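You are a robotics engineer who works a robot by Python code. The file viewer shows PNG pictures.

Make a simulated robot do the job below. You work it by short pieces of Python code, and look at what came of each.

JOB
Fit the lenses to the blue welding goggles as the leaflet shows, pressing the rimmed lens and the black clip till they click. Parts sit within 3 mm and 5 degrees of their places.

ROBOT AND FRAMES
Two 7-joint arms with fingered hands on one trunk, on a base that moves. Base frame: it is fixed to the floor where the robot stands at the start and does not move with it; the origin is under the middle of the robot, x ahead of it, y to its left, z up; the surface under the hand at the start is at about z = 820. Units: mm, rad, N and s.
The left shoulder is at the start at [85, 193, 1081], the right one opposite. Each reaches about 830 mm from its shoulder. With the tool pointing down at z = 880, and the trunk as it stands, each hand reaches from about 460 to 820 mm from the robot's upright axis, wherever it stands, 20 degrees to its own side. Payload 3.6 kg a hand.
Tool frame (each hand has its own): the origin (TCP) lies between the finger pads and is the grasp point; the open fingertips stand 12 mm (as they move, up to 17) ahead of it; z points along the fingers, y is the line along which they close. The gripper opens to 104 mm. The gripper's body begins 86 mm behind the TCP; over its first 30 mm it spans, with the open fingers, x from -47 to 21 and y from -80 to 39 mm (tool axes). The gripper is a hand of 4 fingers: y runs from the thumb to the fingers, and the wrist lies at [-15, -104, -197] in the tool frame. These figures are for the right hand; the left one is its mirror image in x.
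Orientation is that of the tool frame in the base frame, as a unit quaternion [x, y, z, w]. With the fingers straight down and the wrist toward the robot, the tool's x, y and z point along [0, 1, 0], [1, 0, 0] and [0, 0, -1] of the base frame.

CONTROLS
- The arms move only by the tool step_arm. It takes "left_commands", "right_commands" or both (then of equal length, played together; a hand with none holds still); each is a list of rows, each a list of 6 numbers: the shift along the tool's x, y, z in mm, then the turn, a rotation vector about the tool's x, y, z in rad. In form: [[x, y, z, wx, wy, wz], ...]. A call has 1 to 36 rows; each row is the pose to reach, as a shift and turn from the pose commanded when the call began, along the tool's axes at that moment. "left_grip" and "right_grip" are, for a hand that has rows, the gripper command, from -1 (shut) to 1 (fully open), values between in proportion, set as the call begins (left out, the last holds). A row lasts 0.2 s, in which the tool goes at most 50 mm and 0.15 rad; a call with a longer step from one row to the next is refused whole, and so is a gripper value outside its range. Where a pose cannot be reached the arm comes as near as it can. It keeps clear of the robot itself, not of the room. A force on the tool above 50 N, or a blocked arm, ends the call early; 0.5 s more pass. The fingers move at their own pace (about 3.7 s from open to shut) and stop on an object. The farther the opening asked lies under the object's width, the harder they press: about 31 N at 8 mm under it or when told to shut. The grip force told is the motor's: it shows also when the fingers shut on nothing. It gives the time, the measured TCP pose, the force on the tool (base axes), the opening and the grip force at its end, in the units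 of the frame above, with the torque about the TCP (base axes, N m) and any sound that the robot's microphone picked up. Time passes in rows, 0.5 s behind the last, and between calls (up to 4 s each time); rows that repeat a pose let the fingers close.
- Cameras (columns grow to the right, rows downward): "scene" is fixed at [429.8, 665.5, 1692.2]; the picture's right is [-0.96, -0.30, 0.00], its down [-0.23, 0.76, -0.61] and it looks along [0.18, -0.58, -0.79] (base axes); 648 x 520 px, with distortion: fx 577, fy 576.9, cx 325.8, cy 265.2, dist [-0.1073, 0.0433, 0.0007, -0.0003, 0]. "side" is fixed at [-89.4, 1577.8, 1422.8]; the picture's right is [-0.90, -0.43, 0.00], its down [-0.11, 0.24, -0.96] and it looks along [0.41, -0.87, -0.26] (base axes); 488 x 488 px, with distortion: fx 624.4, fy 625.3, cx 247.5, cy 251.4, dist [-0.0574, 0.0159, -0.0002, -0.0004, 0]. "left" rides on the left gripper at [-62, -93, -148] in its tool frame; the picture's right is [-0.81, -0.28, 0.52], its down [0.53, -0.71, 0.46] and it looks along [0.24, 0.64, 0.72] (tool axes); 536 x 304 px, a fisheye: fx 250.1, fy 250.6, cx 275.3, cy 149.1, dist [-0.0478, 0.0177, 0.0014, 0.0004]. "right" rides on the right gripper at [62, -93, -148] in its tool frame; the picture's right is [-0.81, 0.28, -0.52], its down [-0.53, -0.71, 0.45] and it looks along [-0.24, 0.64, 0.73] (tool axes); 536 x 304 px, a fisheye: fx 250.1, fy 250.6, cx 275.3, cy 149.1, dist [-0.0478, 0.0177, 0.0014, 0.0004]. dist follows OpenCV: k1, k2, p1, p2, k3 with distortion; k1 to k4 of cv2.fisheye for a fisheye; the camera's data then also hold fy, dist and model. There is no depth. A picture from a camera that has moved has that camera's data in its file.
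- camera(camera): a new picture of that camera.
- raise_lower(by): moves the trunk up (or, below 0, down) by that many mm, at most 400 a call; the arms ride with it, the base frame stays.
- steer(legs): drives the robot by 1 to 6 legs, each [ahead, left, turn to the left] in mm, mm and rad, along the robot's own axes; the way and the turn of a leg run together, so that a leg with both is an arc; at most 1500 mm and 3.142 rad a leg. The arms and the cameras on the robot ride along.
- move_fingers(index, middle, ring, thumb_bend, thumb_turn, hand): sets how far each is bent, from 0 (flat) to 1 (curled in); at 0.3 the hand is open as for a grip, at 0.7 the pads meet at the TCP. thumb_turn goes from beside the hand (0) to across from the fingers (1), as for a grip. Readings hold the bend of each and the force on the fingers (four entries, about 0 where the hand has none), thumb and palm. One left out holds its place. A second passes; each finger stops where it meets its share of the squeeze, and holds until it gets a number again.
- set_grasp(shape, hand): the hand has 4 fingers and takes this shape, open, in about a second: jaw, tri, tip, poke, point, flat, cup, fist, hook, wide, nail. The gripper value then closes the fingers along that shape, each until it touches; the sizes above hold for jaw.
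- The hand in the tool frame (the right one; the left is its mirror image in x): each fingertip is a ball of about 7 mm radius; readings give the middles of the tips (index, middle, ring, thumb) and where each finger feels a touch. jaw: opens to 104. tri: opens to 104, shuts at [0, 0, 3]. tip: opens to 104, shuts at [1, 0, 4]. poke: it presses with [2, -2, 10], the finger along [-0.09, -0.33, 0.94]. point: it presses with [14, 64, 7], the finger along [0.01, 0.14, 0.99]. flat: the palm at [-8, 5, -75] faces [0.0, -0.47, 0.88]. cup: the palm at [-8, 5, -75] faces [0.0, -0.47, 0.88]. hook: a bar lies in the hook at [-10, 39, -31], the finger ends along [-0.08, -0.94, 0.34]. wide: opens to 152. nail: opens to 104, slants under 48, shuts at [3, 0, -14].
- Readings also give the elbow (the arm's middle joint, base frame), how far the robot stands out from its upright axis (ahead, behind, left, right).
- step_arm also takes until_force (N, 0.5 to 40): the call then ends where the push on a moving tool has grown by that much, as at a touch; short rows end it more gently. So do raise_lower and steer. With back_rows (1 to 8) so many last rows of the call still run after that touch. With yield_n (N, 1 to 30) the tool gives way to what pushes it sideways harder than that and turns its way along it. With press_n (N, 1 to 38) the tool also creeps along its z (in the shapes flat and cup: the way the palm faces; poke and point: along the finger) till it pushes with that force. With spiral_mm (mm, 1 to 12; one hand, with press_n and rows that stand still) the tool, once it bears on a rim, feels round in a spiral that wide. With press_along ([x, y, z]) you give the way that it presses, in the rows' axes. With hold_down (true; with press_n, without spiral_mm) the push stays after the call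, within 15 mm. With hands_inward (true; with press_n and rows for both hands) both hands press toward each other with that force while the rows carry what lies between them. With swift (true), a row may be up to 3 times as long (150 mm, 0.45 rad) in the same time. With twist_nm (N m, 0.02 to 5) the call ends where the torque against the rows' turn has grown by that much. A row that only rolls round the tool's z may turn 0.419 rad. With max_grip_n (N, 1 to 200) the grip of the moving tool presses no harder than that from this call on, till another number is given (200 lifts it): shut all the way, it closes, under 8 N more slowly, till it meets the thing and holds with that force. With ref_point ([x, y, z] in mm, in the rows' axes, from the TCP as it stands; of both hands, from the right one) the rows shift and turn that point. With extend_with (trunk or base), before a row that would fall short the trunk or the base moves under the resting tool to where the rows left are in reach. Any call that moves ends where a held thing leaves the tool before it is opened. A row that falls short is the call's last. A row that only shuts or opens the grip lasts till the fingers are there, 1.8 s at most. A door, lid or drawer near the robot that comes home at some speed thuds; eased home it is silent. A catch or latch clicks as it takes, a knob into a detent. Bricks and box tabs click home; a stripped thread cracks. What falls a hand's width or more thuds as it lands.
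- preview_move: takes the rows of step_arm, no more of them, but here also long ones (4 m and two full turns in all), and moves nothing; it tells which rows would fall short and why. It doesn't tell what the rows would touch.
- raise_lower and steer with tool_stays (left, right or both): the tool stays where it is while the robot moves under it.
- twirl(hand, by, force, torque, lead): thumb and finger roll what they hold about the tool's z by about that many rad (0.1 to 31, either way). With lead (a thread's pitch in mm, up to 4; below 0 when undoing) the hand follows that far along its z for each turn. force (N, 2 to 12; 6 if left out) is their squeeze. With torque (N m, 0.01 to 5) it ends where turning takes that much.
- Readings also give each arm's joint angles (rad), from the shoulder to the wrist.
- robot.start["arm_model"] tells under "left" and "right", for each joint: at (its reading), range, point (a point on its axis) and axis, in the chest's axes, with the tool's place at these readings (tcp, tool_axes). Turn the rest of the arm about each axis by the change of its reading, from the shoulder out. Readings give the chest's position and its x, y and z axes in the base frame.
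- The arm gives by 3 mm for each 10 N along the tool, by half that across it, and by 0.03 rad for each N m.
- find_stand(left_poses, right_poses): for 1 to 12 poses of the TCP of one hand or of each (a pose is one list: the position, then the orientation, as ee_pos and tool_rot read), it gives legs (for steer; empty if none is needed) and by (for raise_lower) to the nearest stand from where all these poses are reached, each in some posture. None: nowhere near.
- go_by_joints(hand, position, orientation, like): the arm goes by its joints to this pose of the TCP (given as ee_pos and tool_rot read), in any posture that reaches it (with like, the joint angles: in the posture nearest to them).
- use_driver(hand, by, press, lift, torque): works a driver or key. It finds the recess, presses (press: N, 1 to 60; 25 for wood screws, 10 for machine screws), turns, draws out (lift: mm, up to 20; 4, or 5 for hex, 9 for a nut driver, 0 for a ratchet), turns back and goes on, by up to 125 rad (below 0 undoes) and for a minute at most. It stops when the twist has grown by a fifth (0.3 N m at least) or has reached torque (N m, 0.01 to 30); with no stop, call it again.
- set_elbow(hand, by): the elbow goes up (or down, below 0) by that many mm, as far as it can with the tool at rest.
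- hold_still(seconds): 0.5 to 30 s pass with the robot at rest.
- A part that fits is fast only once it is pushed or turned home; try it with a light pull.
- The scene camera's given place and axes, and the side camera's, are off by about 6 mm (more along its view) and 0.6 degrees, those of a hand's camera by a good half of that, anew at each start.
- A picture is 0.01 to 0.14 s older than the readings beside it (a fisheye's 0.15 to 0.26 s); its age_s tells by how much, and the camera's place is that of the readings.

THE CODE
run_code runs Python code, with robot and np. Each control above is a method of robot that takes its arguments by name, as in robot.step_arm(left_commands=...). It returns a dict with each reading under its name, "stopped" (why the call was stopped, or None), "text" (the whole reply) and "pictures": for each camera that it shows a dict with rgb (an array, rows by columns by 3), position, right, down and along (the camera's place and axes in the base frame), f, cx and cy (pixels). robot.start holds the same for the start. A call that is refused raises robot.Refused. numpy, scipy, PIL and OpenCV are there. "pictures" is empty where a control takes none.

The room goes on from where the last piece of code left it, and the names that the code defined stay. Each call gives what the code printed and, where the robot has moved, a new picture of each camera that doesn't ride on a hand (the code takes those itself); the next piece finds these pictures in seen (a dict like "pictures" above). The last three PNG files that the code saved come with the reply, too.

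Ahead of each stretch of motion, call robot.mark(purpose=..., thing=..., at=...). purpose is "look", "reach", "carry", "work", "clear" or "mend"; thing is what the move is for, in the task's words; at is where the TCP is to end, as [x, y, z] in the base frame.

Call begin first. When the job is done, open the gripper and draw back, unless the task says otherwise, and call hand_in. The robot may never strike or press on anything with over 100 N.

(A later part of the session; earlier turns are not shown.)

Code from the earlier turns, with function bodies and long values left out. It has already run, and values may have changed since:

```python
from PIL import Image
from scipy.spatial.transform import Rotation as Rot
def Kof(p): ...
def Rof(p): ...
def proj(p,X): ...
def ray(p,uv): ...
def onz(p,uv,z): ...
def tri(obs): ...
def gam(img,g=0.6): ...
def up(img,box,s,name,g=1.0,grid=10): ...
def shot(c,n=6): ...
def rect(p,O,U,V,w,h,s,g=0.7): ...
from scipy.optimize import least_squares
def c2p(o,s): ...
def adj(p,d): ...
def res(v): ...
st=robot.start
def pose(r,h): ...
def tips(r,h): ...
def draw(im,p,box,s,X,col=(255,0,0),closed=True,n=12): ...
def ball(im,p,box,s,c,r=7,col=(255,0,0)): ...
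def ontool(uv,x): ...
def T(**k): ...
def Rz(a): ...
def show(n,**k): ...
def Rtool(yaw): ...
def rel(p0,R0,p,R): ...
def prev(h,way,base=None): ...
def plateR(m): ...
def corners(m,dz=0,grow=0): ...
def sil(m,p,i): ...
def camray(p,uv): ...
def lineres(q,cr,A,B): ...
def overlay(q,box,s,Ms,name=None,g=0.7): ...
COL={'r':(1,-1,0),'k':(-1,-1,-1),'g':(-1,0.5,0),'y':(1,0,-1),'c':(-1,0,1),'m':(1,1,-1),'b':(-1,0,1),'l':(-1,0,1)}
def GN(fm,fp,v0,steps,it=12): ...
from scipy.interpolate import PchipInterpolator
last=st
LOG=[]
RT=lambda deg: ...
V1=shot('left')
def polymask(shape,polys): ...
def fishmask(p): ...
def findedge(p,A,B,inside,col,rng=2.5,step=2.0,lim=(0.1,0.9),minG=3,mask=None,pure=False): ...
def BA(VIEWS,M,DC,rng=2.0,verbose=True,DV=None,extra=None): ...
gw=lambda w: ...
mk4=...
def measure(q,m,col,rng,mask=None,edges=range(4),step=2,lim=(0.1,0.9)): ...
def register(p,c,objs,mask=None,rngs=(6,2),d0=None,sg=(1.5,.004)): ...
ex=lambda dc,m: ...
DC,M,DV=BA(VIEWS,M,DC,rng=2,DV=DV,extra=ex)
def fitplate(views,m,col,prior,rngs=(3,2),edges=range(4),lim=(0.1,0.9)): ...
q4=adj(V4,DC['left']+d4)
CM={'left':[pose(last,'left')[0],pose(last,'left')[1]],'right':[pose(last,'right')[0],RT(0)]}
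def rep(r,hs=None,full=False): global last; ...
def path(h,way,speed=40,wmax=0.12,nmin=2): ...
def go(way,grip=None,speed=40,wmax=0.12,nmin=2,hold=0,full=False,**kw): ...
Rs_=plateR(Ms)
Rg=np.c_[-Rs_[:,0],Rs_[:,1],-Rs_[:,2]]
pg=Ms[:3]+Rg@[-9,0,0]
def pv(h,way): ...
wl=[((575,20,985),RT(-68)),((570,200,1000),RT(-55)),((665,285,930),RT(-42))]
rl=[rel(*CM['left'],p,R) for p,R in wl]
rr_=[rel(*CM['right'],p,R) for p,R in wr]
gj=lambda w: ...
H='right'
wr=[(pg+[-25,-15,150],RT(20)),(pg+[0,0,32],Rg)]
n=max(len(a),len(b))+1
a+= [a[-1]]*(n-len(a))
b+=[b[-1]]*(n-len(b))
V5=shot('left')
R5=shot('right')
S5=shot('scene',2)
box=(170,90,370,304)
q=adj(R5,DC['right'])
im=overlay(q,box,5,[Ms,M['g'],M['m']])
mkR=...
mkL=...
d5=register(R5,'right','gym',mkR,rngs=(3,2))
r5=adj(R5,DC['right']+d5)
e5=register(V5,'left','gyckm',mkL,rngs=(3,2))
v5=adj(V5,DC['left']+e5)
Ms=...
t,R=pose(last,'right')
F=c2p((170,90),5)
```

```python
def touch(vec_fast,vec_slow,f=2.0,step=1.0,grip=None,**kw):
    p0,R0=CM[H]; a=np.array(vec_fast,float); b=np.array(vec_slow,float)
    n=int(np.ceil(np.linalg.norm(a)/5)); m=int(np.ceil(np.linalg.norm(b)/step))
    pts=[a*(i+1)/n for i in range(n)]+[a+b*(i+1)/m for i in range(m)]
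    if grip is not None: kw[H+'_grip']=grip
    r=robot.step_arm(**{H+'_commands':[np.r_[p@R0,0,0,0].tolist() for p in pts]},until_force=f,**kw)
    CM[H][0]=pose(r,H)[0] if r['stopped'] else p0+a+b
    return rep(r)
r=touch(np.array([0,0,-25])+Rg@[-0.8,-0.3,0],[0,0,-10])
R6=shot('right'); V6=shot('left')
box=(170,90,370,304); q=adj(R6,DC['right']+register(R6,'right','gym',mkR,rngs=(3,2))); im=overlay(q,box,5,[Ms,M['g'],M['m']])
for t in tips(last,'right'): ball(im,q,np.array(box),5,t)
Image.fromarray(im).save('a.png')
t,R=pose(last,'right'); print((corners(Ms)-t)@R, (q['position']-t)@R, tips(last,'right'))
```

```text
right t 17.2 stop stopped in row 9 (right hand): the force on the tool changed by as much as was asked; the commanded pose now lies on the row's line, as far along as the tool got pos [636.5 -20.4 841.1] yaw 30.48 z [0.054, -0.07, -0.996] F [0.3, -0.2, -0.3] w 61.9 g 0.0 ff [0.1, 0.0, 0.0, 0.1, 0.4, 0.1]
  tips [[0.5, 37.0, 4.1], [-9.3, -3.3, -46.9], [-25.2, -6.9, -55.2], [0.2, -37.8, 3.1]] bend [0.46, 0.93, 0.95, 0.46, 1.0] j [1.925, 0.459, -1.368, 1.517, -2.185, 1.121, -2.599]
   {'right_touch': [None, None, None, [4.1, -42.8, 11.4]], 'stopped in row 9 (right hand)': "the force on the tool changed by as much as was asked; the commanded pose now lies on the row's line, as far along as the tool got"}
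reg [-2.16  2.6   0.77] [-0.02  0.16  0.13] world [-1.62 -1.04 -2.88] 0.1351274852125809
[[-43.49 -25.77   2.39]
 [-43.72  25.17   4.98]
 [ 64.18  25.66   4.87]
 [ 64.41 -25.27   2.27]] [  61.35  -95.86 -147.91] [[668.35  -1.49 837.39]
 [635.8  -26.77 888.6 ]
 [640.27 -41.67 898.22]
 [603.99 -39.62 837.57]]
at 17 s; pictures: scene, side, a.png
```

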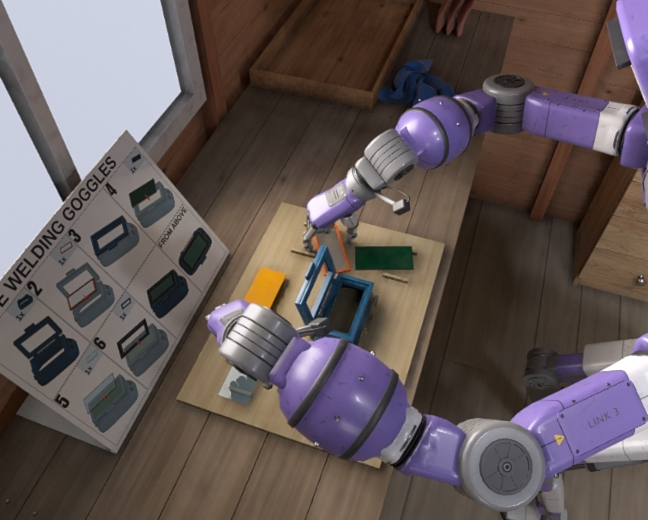

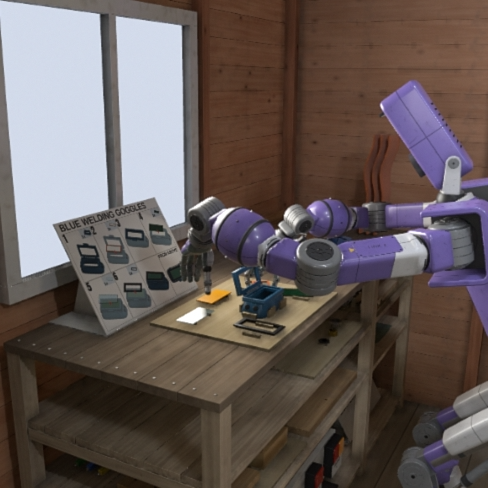

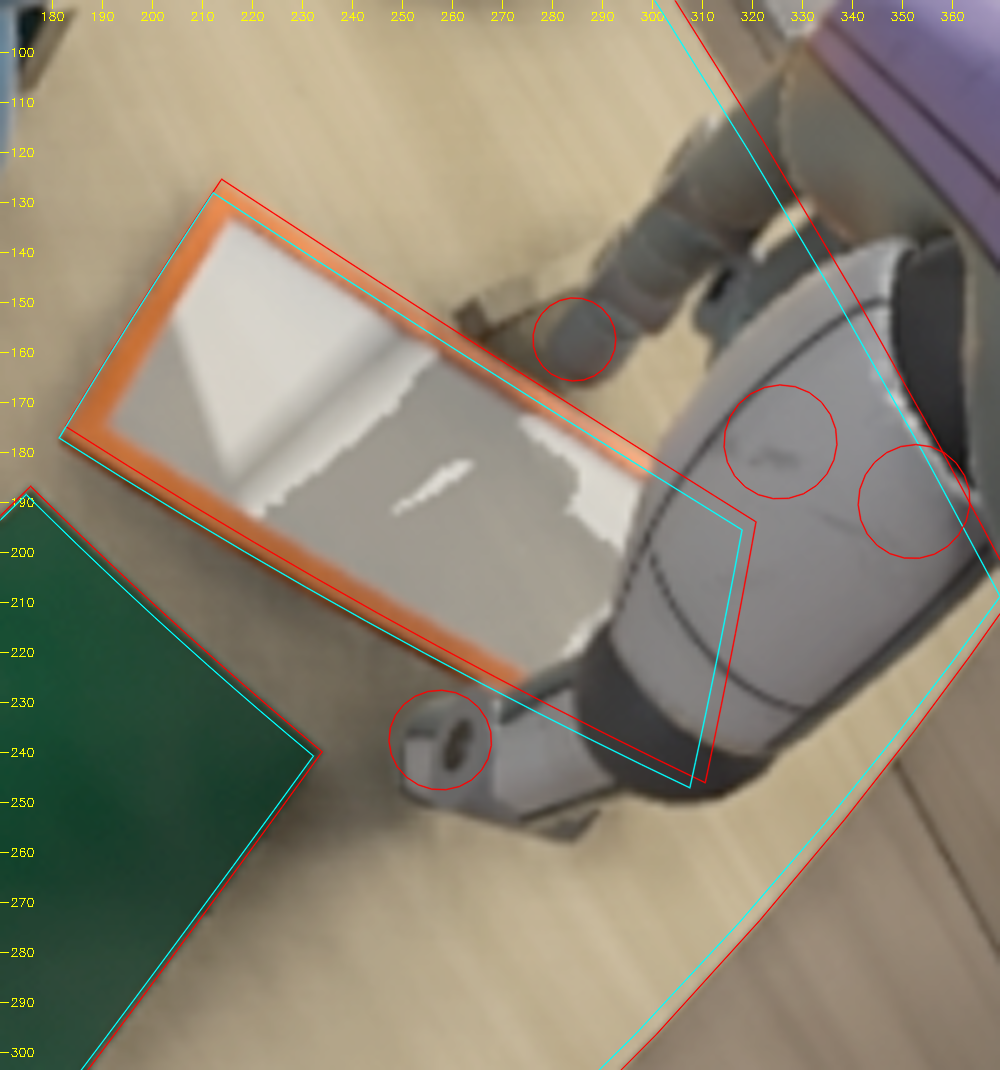

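```python
r=rep(robot.step_arm(right_commands=[[0]*6]*4,right_grip=gj(38),max_grip_n=8))
R7=shot('right')
box=(170,90,370,304); q=adj(R7,DC['right']+register(R7,'right','gym',mkR,rngs=(3,2))); im=overlay(q,box,5,[Ms])
Image.fromarray(im).save('a.png')
G5=c2p((385,35),10); H5=c2p((30,0),6)
sg_=[(1,-1),(-1,-1),(-1,1),(1,1)]
ob=[(v5,0,(1,-1),G5(370,126)),(v5,0,(-1,-1),G5(886,190)),(v5,0,(-1,1),G5(832,1160)),(v5,0,(1,1),G5(183,1012)),
(v5,1,(1,-1),G5(415,170)),(v5,1,(-1,-1),G5(829,217)),(v5,1,(-1,1),G5(778,1063)),
(v5,2,(-1,-1),G5(790,278)),(v5,2,(-1,1),G5(727,1020)),(v5,2,(1,1),G5(330,940)),
(r5,0,(-1,1),H5(218,52)),(r5,0,(1,1),H5(620,10)),(r5,0,(1,-1),H5(870,642)),(r5,0,(-1,-1),H5(326,798)),
(r5,1,(-1,1),H5(265,72)),(r5,1,(1,1),H5(592,36)),(r5,1,(1,-1),H5(800,594)),(r5,1,(-1,-1),H5(367,714)),
(r5,2,(-1,1),H5(300,114)),(r5,2,(1,1),H5(566,76)),(r5,2,(1,-1),H5(738,592)),(r5,2,(-1,-1),H5(400,678))]
def bp(v,k,s): return v[:3]+Rz(v[3])@[s[0]*v[4+2*k]/2,s[1]*v[5+2*k]/2,-v[10]*(k==2)]
s=least_squares(lambda v:np.concatenate([proj(q,bp(v,k,s))[0]-uv for q,k,s,uv in ob]),np.r_[563,129,874,-.04,63,121,52,109,42,99,3],loss='soft_l1',f_scale=.4)
vb=s.x; print(vb,np.degrees(vb[3])); print(s.fun.reshape(-1,2).round(1).tolist())
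```

```text
right t 18.9 stop None pos [636.4 -20.3 841.3] yaw 30.48 z [0.054, -0.07, -0.996] F [0.5, -1.0, 0.8] w 45.6 g 7.9 ff [8.0, 0.1, 0.0, 0.0, 8.3, 0.0]
  tips [[0.1, 30.4, 3.6], [-9.1, -3.1, -57.9], [-24.8, -5.9, -65.0], [-0.3, -30.6, 2.7]] bend [0.52, 1.0, 1.0, 0.53, 1.0] j [1.925, 0.459, -1.368, 1.518, -2.187, 1.121, -2.599]
   {'left_mean force': [0.12, 0.11, 0.07], 'right_mean force': [-0.07, -0.31, 0.42], 'right_touch': [[-0.1, 25.0, 4.1], None, None, [0.1, -26.0, 4.1]]}
reg [-2.31  2.48  0.69] [0.02 0.19 0.1 ] world [-1.73 -0.87 -2.87] 0.13122540360437596
[563.44 129.49 873.22  -0.04  65.31 124.13  52.27 108.67  41.86  97.93   3.92] -2.066035226950831
[[0.1, -0.0], [0.0, -0.0], [0.4, -0.2], [-0.2, -0.1], [0.2, 0.3], [0.7, 0.9], [0.4, 0.2], [0.3, -0.1], [0.7, 0.4], [-0.1, -0.2], [0.5, -0.8], [0.5, -0.1], [0.3, 0.0], [0.7, -0.2], [-0.1, -0.1], [0.2, 0.4], [-0.2, 0.9], [0.4, -0.1], [-0.3, -0.5], [-0.7, 0.8], [-0.3, -0.2], [0.3, 0.0]]
at 19 s; pictures: scene, side, a.png
```

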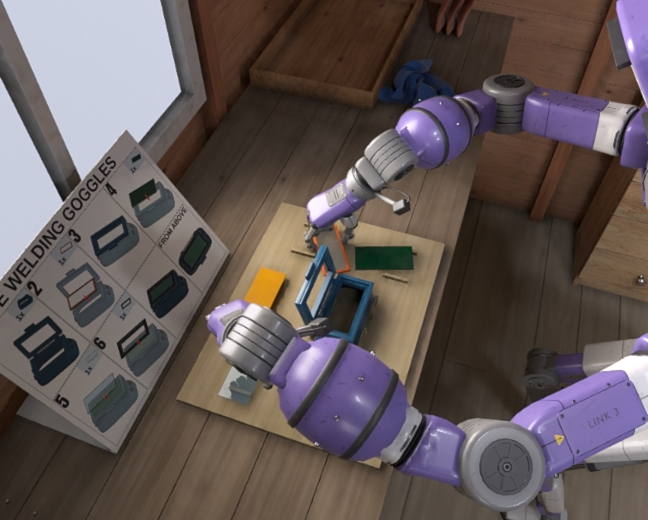

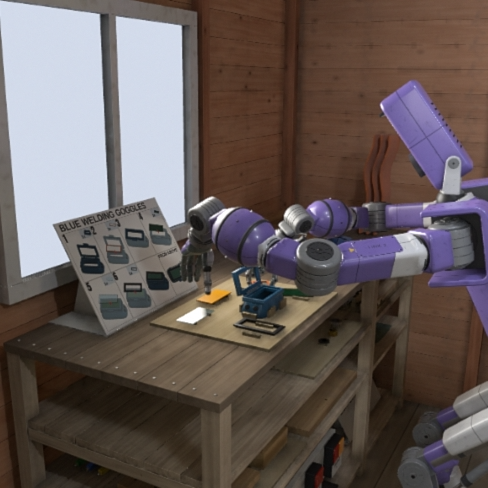

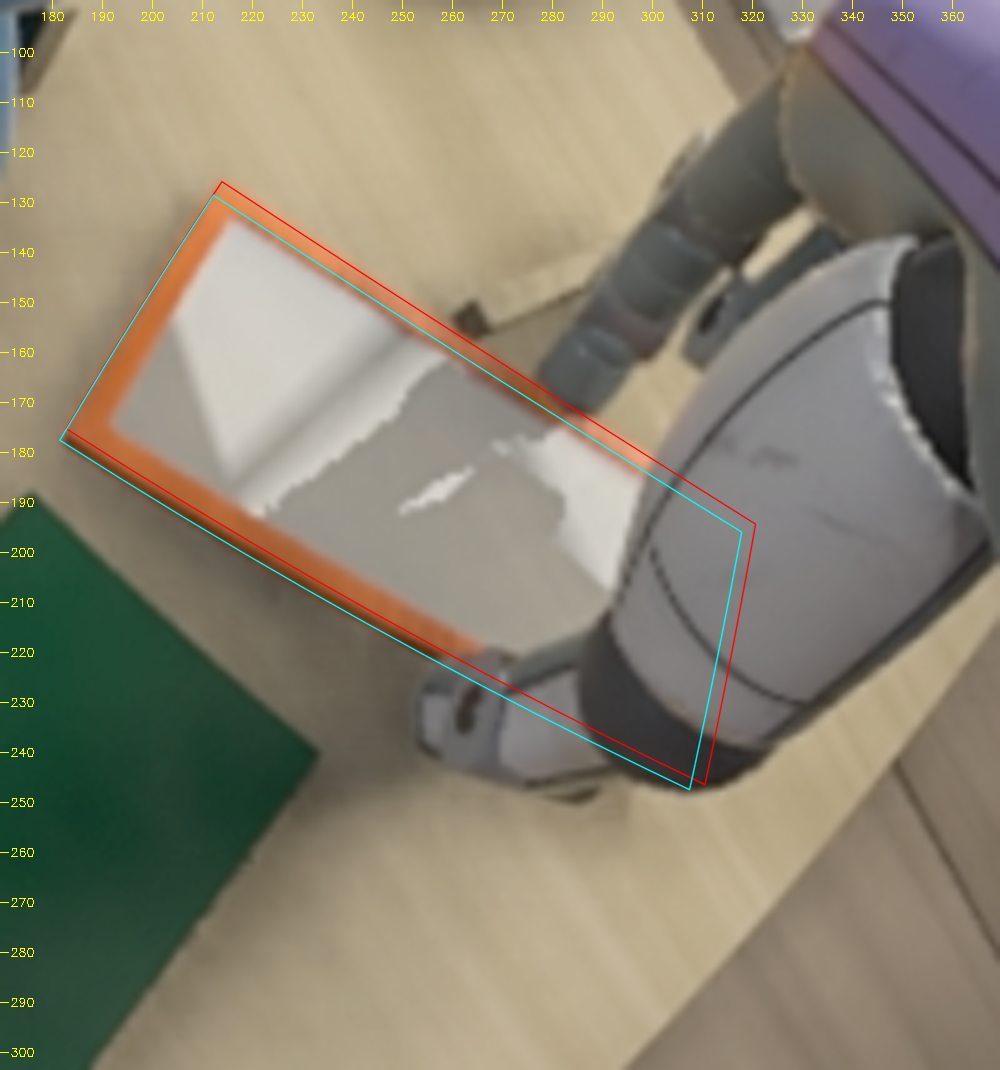

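```python
robot.mark(purpose='carry',thing='rimmed lens',at=[563,119,890])
r=go([(CM[H][0]+[0,0,22],Rg)],speed=8,hold=1)
R8=shot('right'); S8=shot('scene',3); V8=shot('left')
a=up(R7['rgb'],(170,100,340,260),4,None,.7); b=up(R8['rgb'],(170,100,340,260),4,None,.7)
Image.fromarray(np.hstack([a,b])).save('a.png')
up(S8['rgb'],(295,190,375,280),11,'b.png',0.7); up(R8['rgb'],(260,95,340,185),11,'c.png',0.6);
```

```text
right t 20.0 stop stopped in row 4 (right hand): the held thing left the tool; the commanded pose is now the measured one pos [636.7 -21.5 861.7] yaw 30.49 z [0.057, -0.069, -0.996] F [0.3, 1.2, -0.2] w 34.6 g 0.0 ff [0.0, 0.0, 0.1, 0.1, 0.0, 0.0]
  tips [[0.1, 26.5, 4.0], [-8.8, -4.3, -50.5], [-25.8, -6.7, -57.8], [0.3, -26.6, 3.1]] bend [0.55, 0.95, 0.97, 0.56, 1.0] j [1.958, 0.459, -1.353, 1.525, -2.155, 1.152, -2.606]
   {'stopped in row 4 (right hand)': 'the held thing left the tool; the commanded pose is now the measured one'}
at 20 s; pictures: scene, side, a.png, b.png, c.png
```

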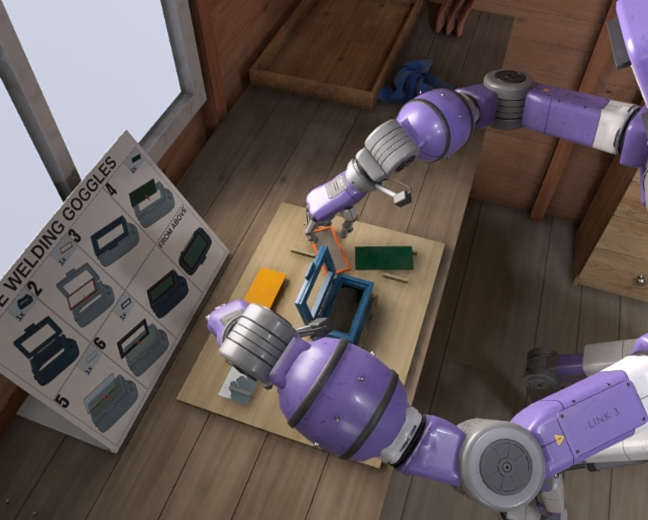

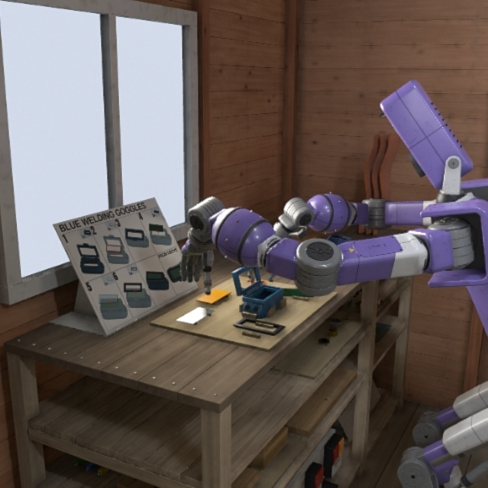

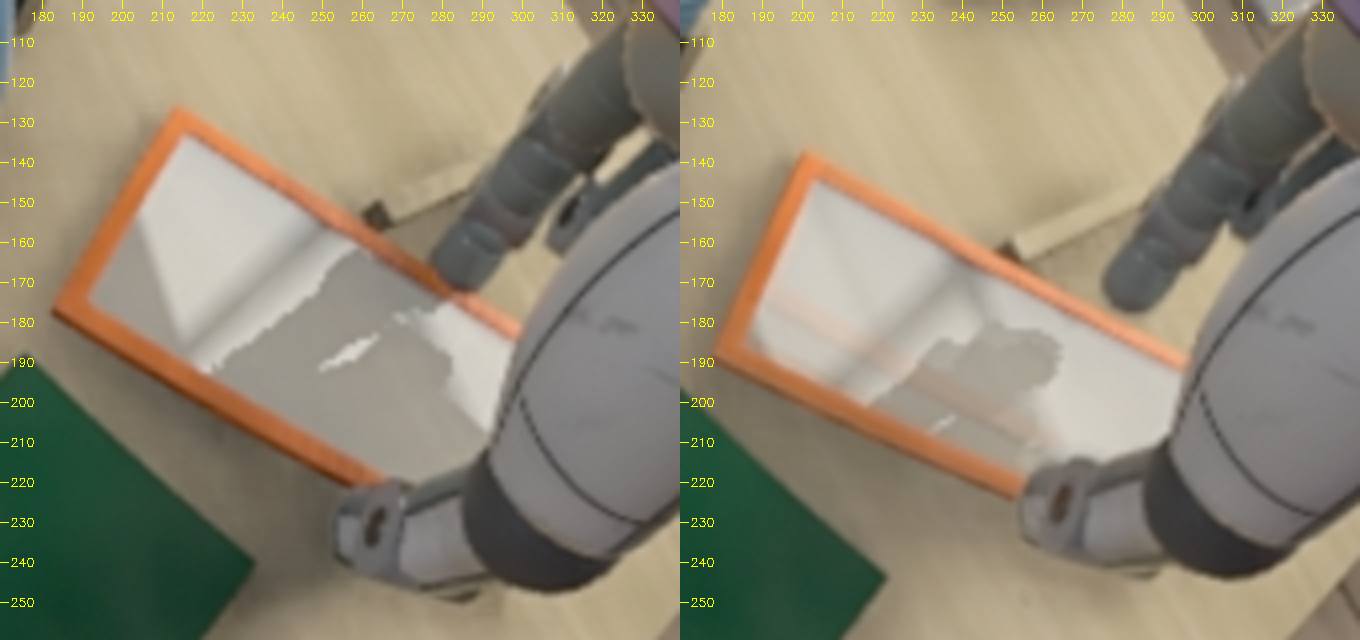

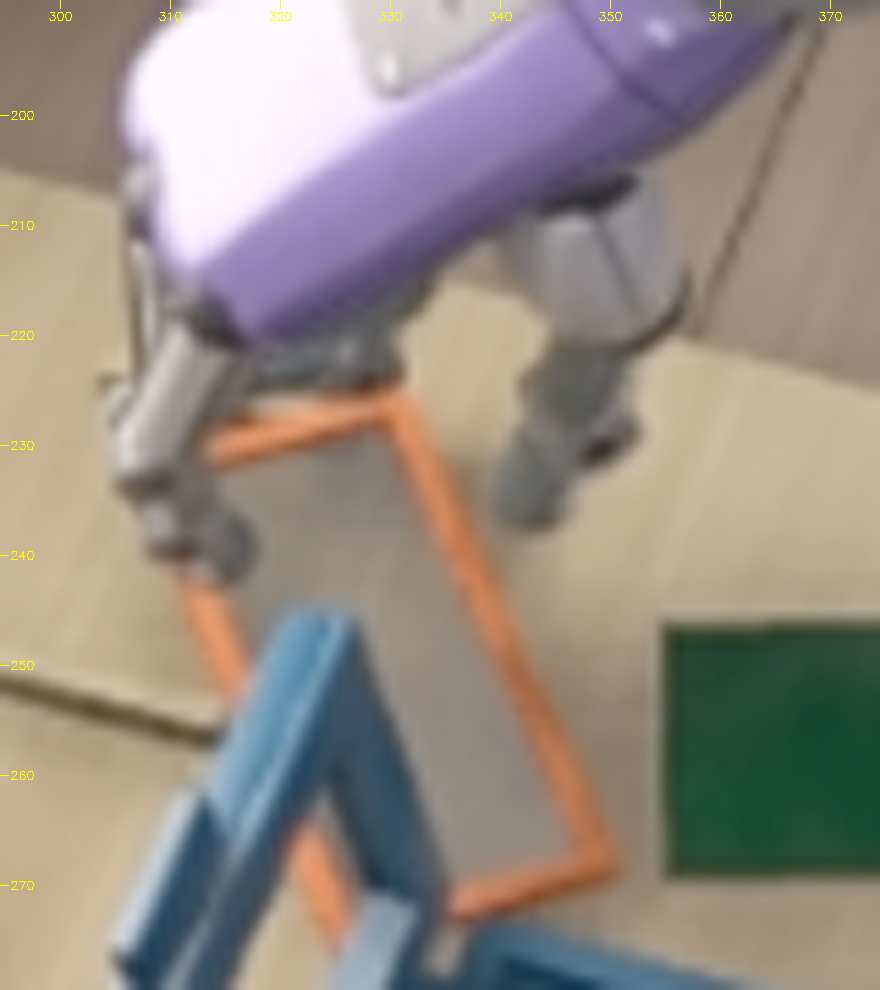

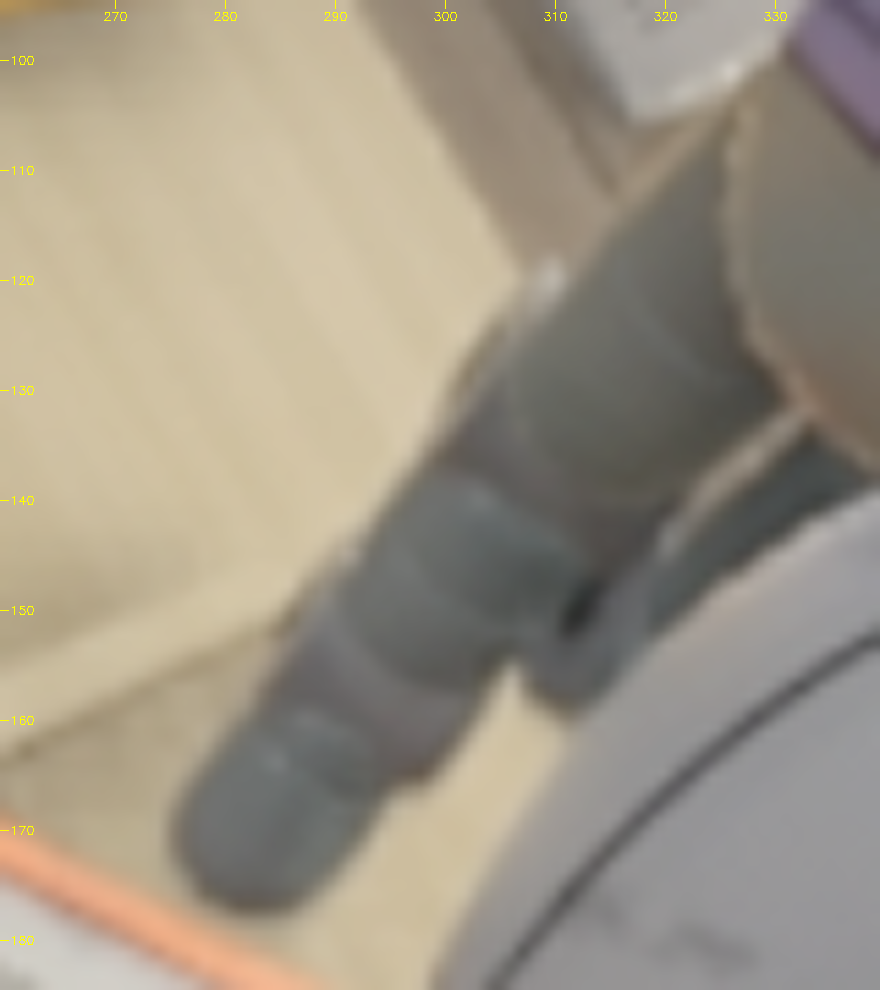

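```python
R9=shot('right'); S9=shot('scene',3); V9=shot('left')
print(R9['std'],np.abs(R9['rgbf']-R8['rgbf']).mean())
a=up(R8['rgb'],(170,100,340,260),4,None,.7); b=up(R9['rgb'],(170,100,340,260),4,None,.7)
Image.fromarray(np.hstack([a,b])).save('a.png')
up(S9['rgb'],(285,190,375,280),11,'b.png',0.7); up(V9['rgb'],(345,0,460,70),11,'c.png',0.6);
```

```text
3.0895589877399896 1.84536473335079
at 20 s; pictures: a.png, b.png, c.png
```

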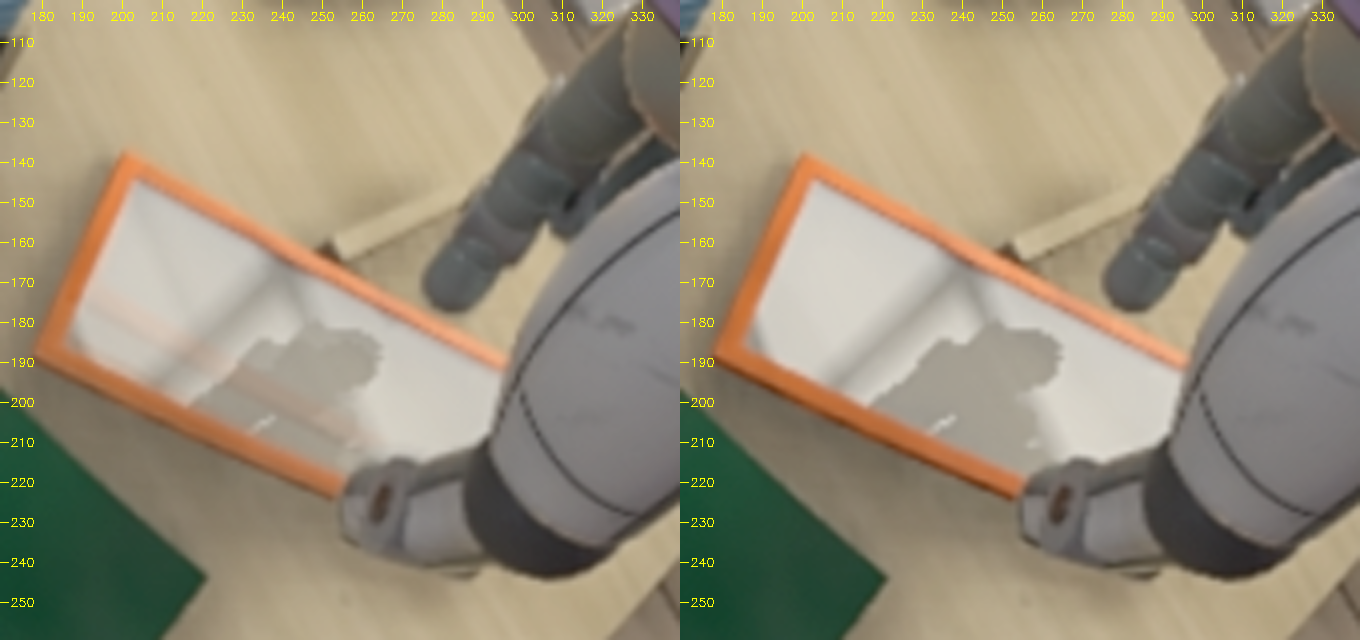

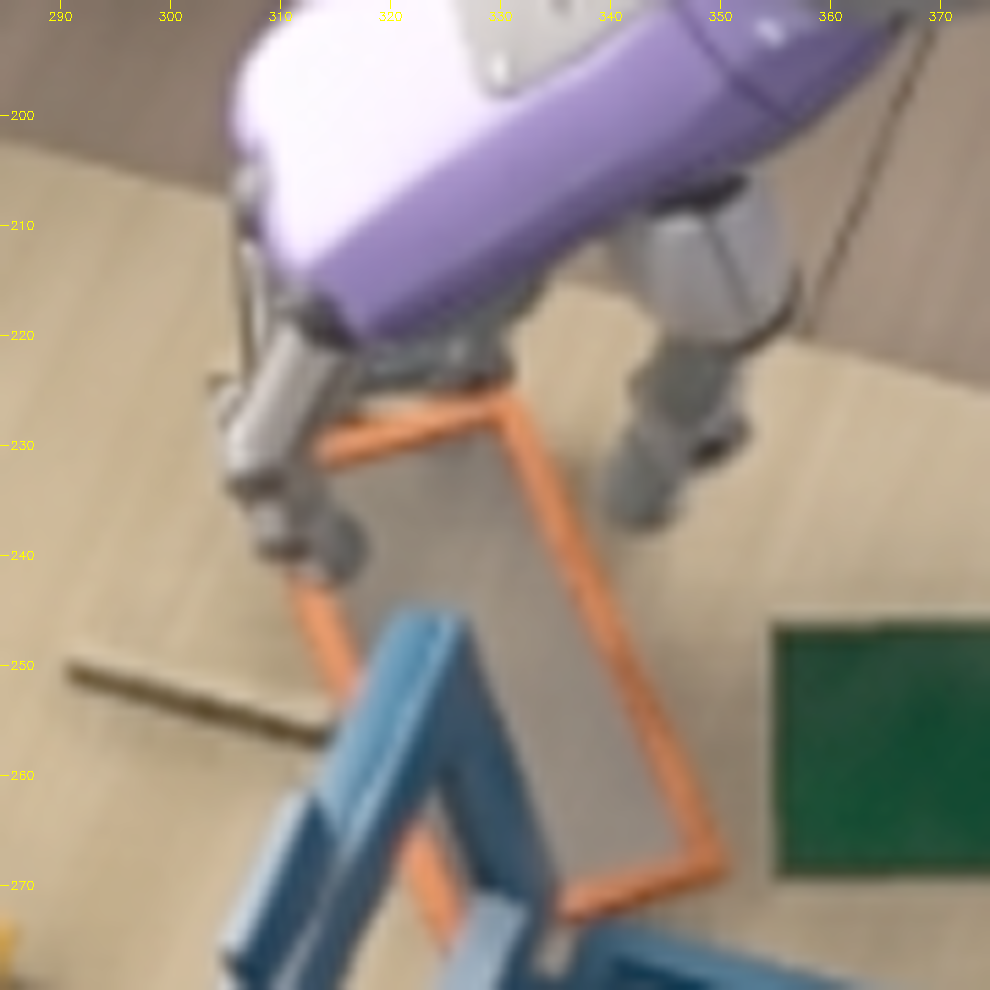

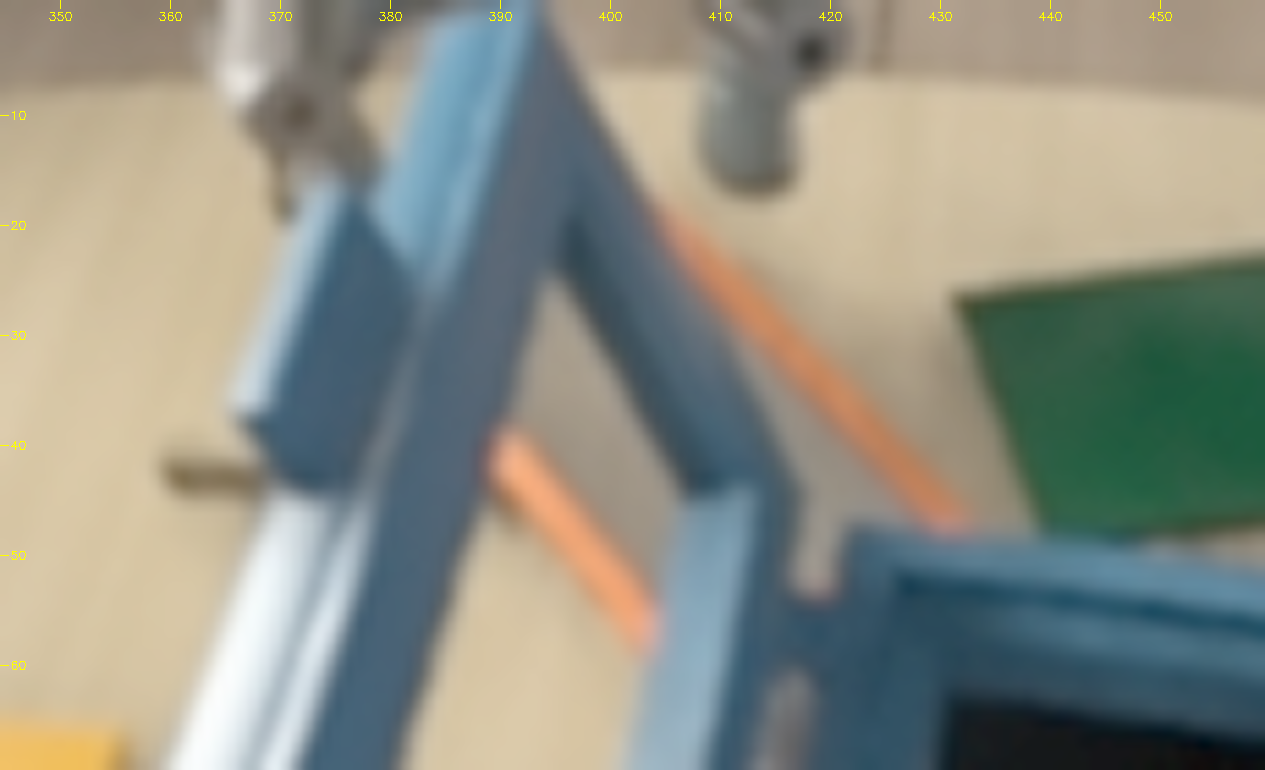

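```python
def shot(c,n=6):
    ims=[]; robot.camera(camera=c)
    for i in range(n):
        p=robot.camera(camera=c)['pictures'][c]; ims.append(p['rgb'].astype(float))
    p=dict(p); p['rgbf']=np.mean(ims,0); p['rgb']=np.clip(p['rgbf']+.5,0,255).astype(np.uint8)
    p['std']=np.std(ims,0).mean()
    return p
mkR=polymask((304,536),[[(536,80),(335,80),(305,110),(272,165),(276,181),(295,178),(290,208),(270,211),(251,218),(251,245),(285,252),(330,250),(400,303),(536,303)]])|fishmask(V1)
r9=adj(R9,DC['right']+register(R9,'right','gym',mkR,rngs=(4,2))); s9=adj(S9,DC['scene']); v9=adj(V9,DC['left']+register(V9,'left','gyckm',mkL,rngs=(3,2),d0=e5))
J=c2p((170,100),4); K=c2p((285,190),11); Lp=c2p((345,0),11)
print(tri([(r9,J(716-680,352)),(s9,K(730,870))]),onz(r9,J(803-680,150),833),onz(s9,K(512,388),839))
mks9=polymask((520,648),[[(290,340),(290,300),(318,244),(328,244),(338,276),(380,277),(380,340)],[(300,200),(333,200),(333,223),(313,227),(320,243),(300,243)],[(338,220),(360,220),(360,240),(338,240)]])
Ms=np.array([636,-11,836.5,-0.08,-0.02,np.radians(-54.5),107.9,51,3.3])
Ms=fitplate([(r9,mkR),(s9,mks9)],Ms,COL['r'],lambda m:[0],rngs=(5,2,2)); print(corners(Ms))
a=overlay(r9,(170,120,310,240),6,[Ms,M['g']]);b=overlay(s9,(295,210,365,282),10,[Ms,M['g']])
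Image.fromarray(np.hstack([a,b])).save('a.png'); overlay(v9,(345,0,460,70),11,[Ms,M['g']],'b.png')
t,R=pose(last,'right')
for n,o in [('DIP',[(s9,K(280,550)),(v9,Lp(298,115)),(r9,(286,150))]),('PIP',[(s9,K(255,483)),(r9,(303,127))]),('IP',[(s9,K(715,450)),(v9,Lp(812,52)),(r9,J(1062-680,503))])]:
    X,e=tri(o); print(n,(X-t)@R,e)
```

```text
reg [-1.68  2.64  2.2 ] [-0.    0.04  0.01] world [-0.31 -1.22 -3.62] 0.09801886064158062
reg [-1.64  1.38  2.71] [ 0.14  0.21 -0.06] world [ 2.73  1.19 -1.75] 0.19436611527692937
(array([583.  ,  19.79, 831.83]), [array([-1.2,  0.3]), array([-0.4, -0.3])]) [[622.01  49.09 833.  ]] [[646.79 -67.61 839.  ]]
fit [635.04  -8.71 836.08] [ -6.04   1.88 -53.86] sd [0.07 0.05 0.14] [0.18 0.18 0.13] res 0.09587168661103315 [(1, 41), (2, 21), (3, 31), (0, 6), (1, 4), (2, 5), (3, 17)]
[[646.36 -67.01 841.88]
 [687.47 -37.17 837.37]
 [623.72  49.6  830.28]
 [582.6   19.75 834.79]]
DIP [  6.43  36.99 -15.88] [array([ 0.9, -2.9]), array([4.3, 6.2]), array([ 7.8, -5.7])]
PIP [  9.28  43.48 -30.68] [array([0.1, 0.3]), array([0.7, 0. ])]
IP [  7.63 -34.99 -15.51] [array([-0.8,  0.2]), array([ 0.5, -0.4]), array([-0.5,  0.6])]
at 20 s; pictures: a.png, b.png
```

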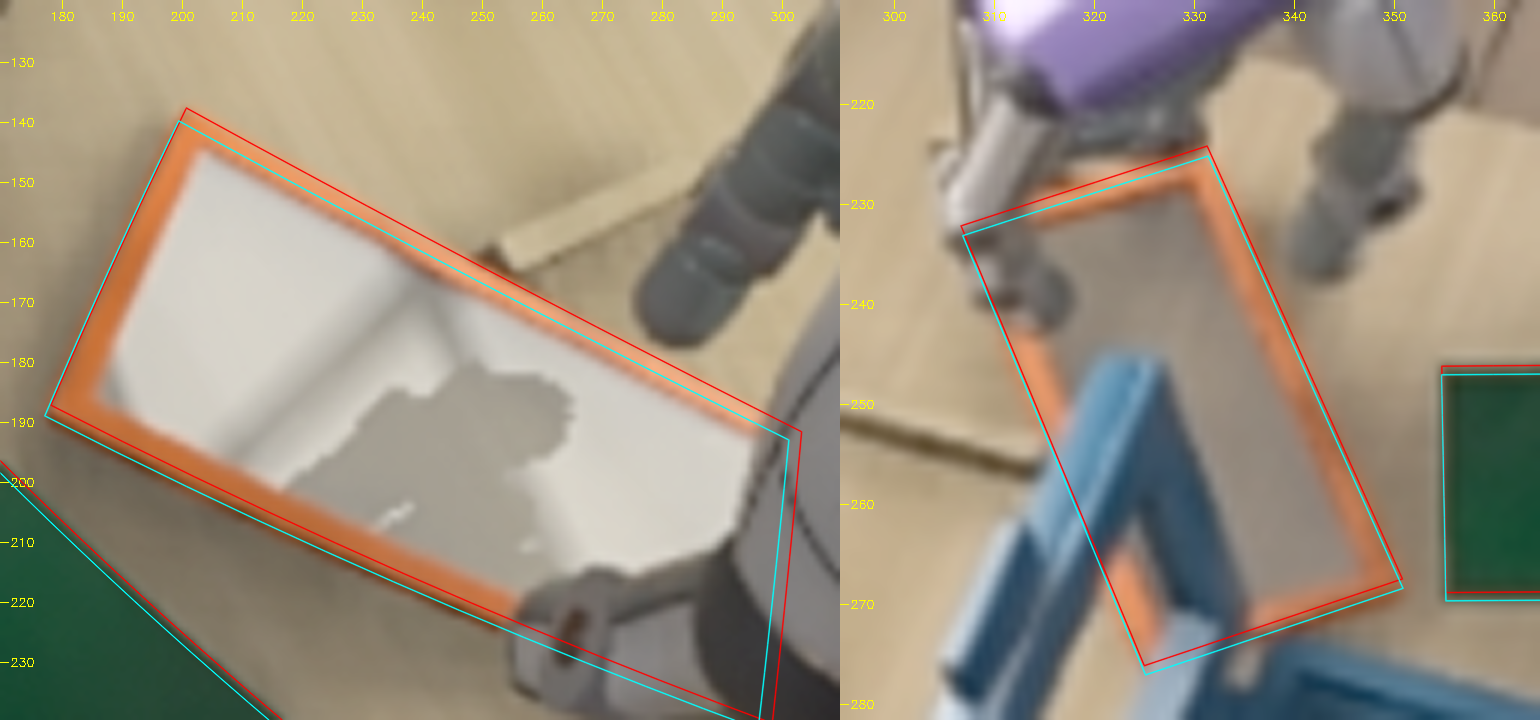

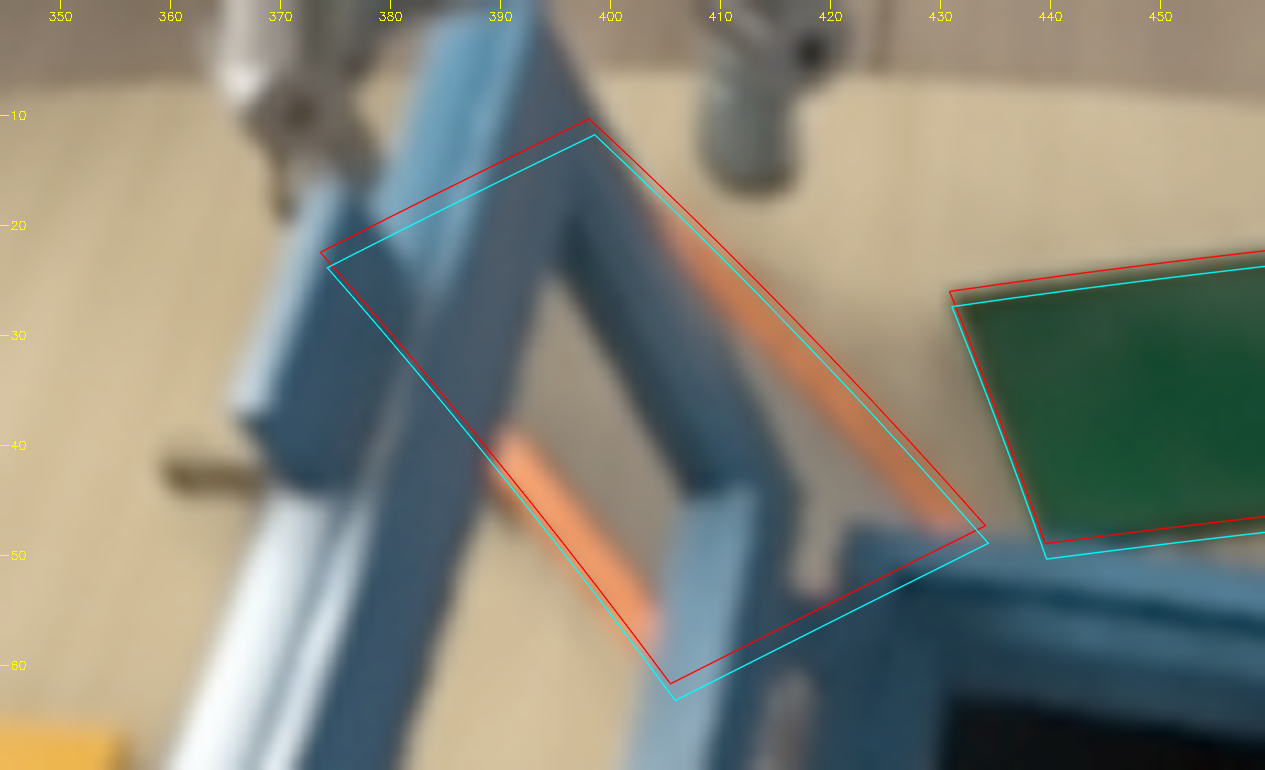

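```python
Ms=np.array([635.0,-9.2,835.7,np.radians(-4.1),np.radians(-2.9),np.radians(-54.3),107.9,51,3.3]); print(corners(Ms))
Rs_=plateR(Ms); Rg=np.c_[-Rs_[:,0],Rs_[:,1],-Rs_[:,2]]
pg=Ms[:3]+Rg@[-11,0,0]
robot.mark(purpose='mend',thing='rimmed lens',at=(pg+[0,0,-8]).tolist())
r=rep(robot.set_grasp(shape='nail',hand='right'))
r=go([(pg+[0,0,20],Rg)],grip=gj(57),speed=5,hold=5)
R10=shot('right'); S10=shot('scene',3); V10=shot('left')
up(R10['rgb'],(170,100,340,280),6,'a.png',.7)
up(S10['rgb'],(285,190,375,280),11,'b.png',0.7); up(V10['rgb'],(345,0,460,70),11,'c.png',0.6);
```

```text
[[645.65 -67.72 840.44]
 [687.07 -37.96 840.41]
 [624.35  49.32 830.96]
 [582.93  19.56 830.99]]
right t 21.1 stop None pos [636.7 -21.5 861.8] yaw 30.49 z [0.057, -0.069, -0.996] F [-1.3, 0.1, -0.1] w 90.8 g 0.0 ff [0.1, 0.0, 0.0, 0.0, 0.0, 0.0]
  tips [[-0.5, 56.9, 2.4], [-8.6, -3.7, -47.2], [-25.0, -7.1, -55.0], [-0.3, -58.0, 1.9]] bend [0.32, 0.93, 0.95, 0.35, 0.98] j [1.958, 0.457, -1.353, 1.525, -2.157, 1.154, -2.604]
right t 22.8 stop None pos [640.4 -17.7 855.8] yaw 35.81 z [0.057, -0.068, -0.996] F [-0.3, -0.3, 0.0] w 57.1 g 0.0 ff [0.0, 0.0, 0.0, 0.0, 0.1, 0.1]
  tips [[0.5, 32.4, -7.0], [-9.6, -4.1, -48.2], [-25.7, -7.6, -55.9], [0.1, -34.0, -7.8]] bend [0.55, 0.93, 0.96, 0.38, 1.0] j [1.953, 0.45, -1.351, 1.475, -2.093, 1.101, -2.74]
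   {'left_mean force': [0.13, 0.01, 0.1], 'right_mean force': [-0.18, -0.05, 0.31]}
at 23 s; pictures: scene, side, a.png, b.png, c.png
```

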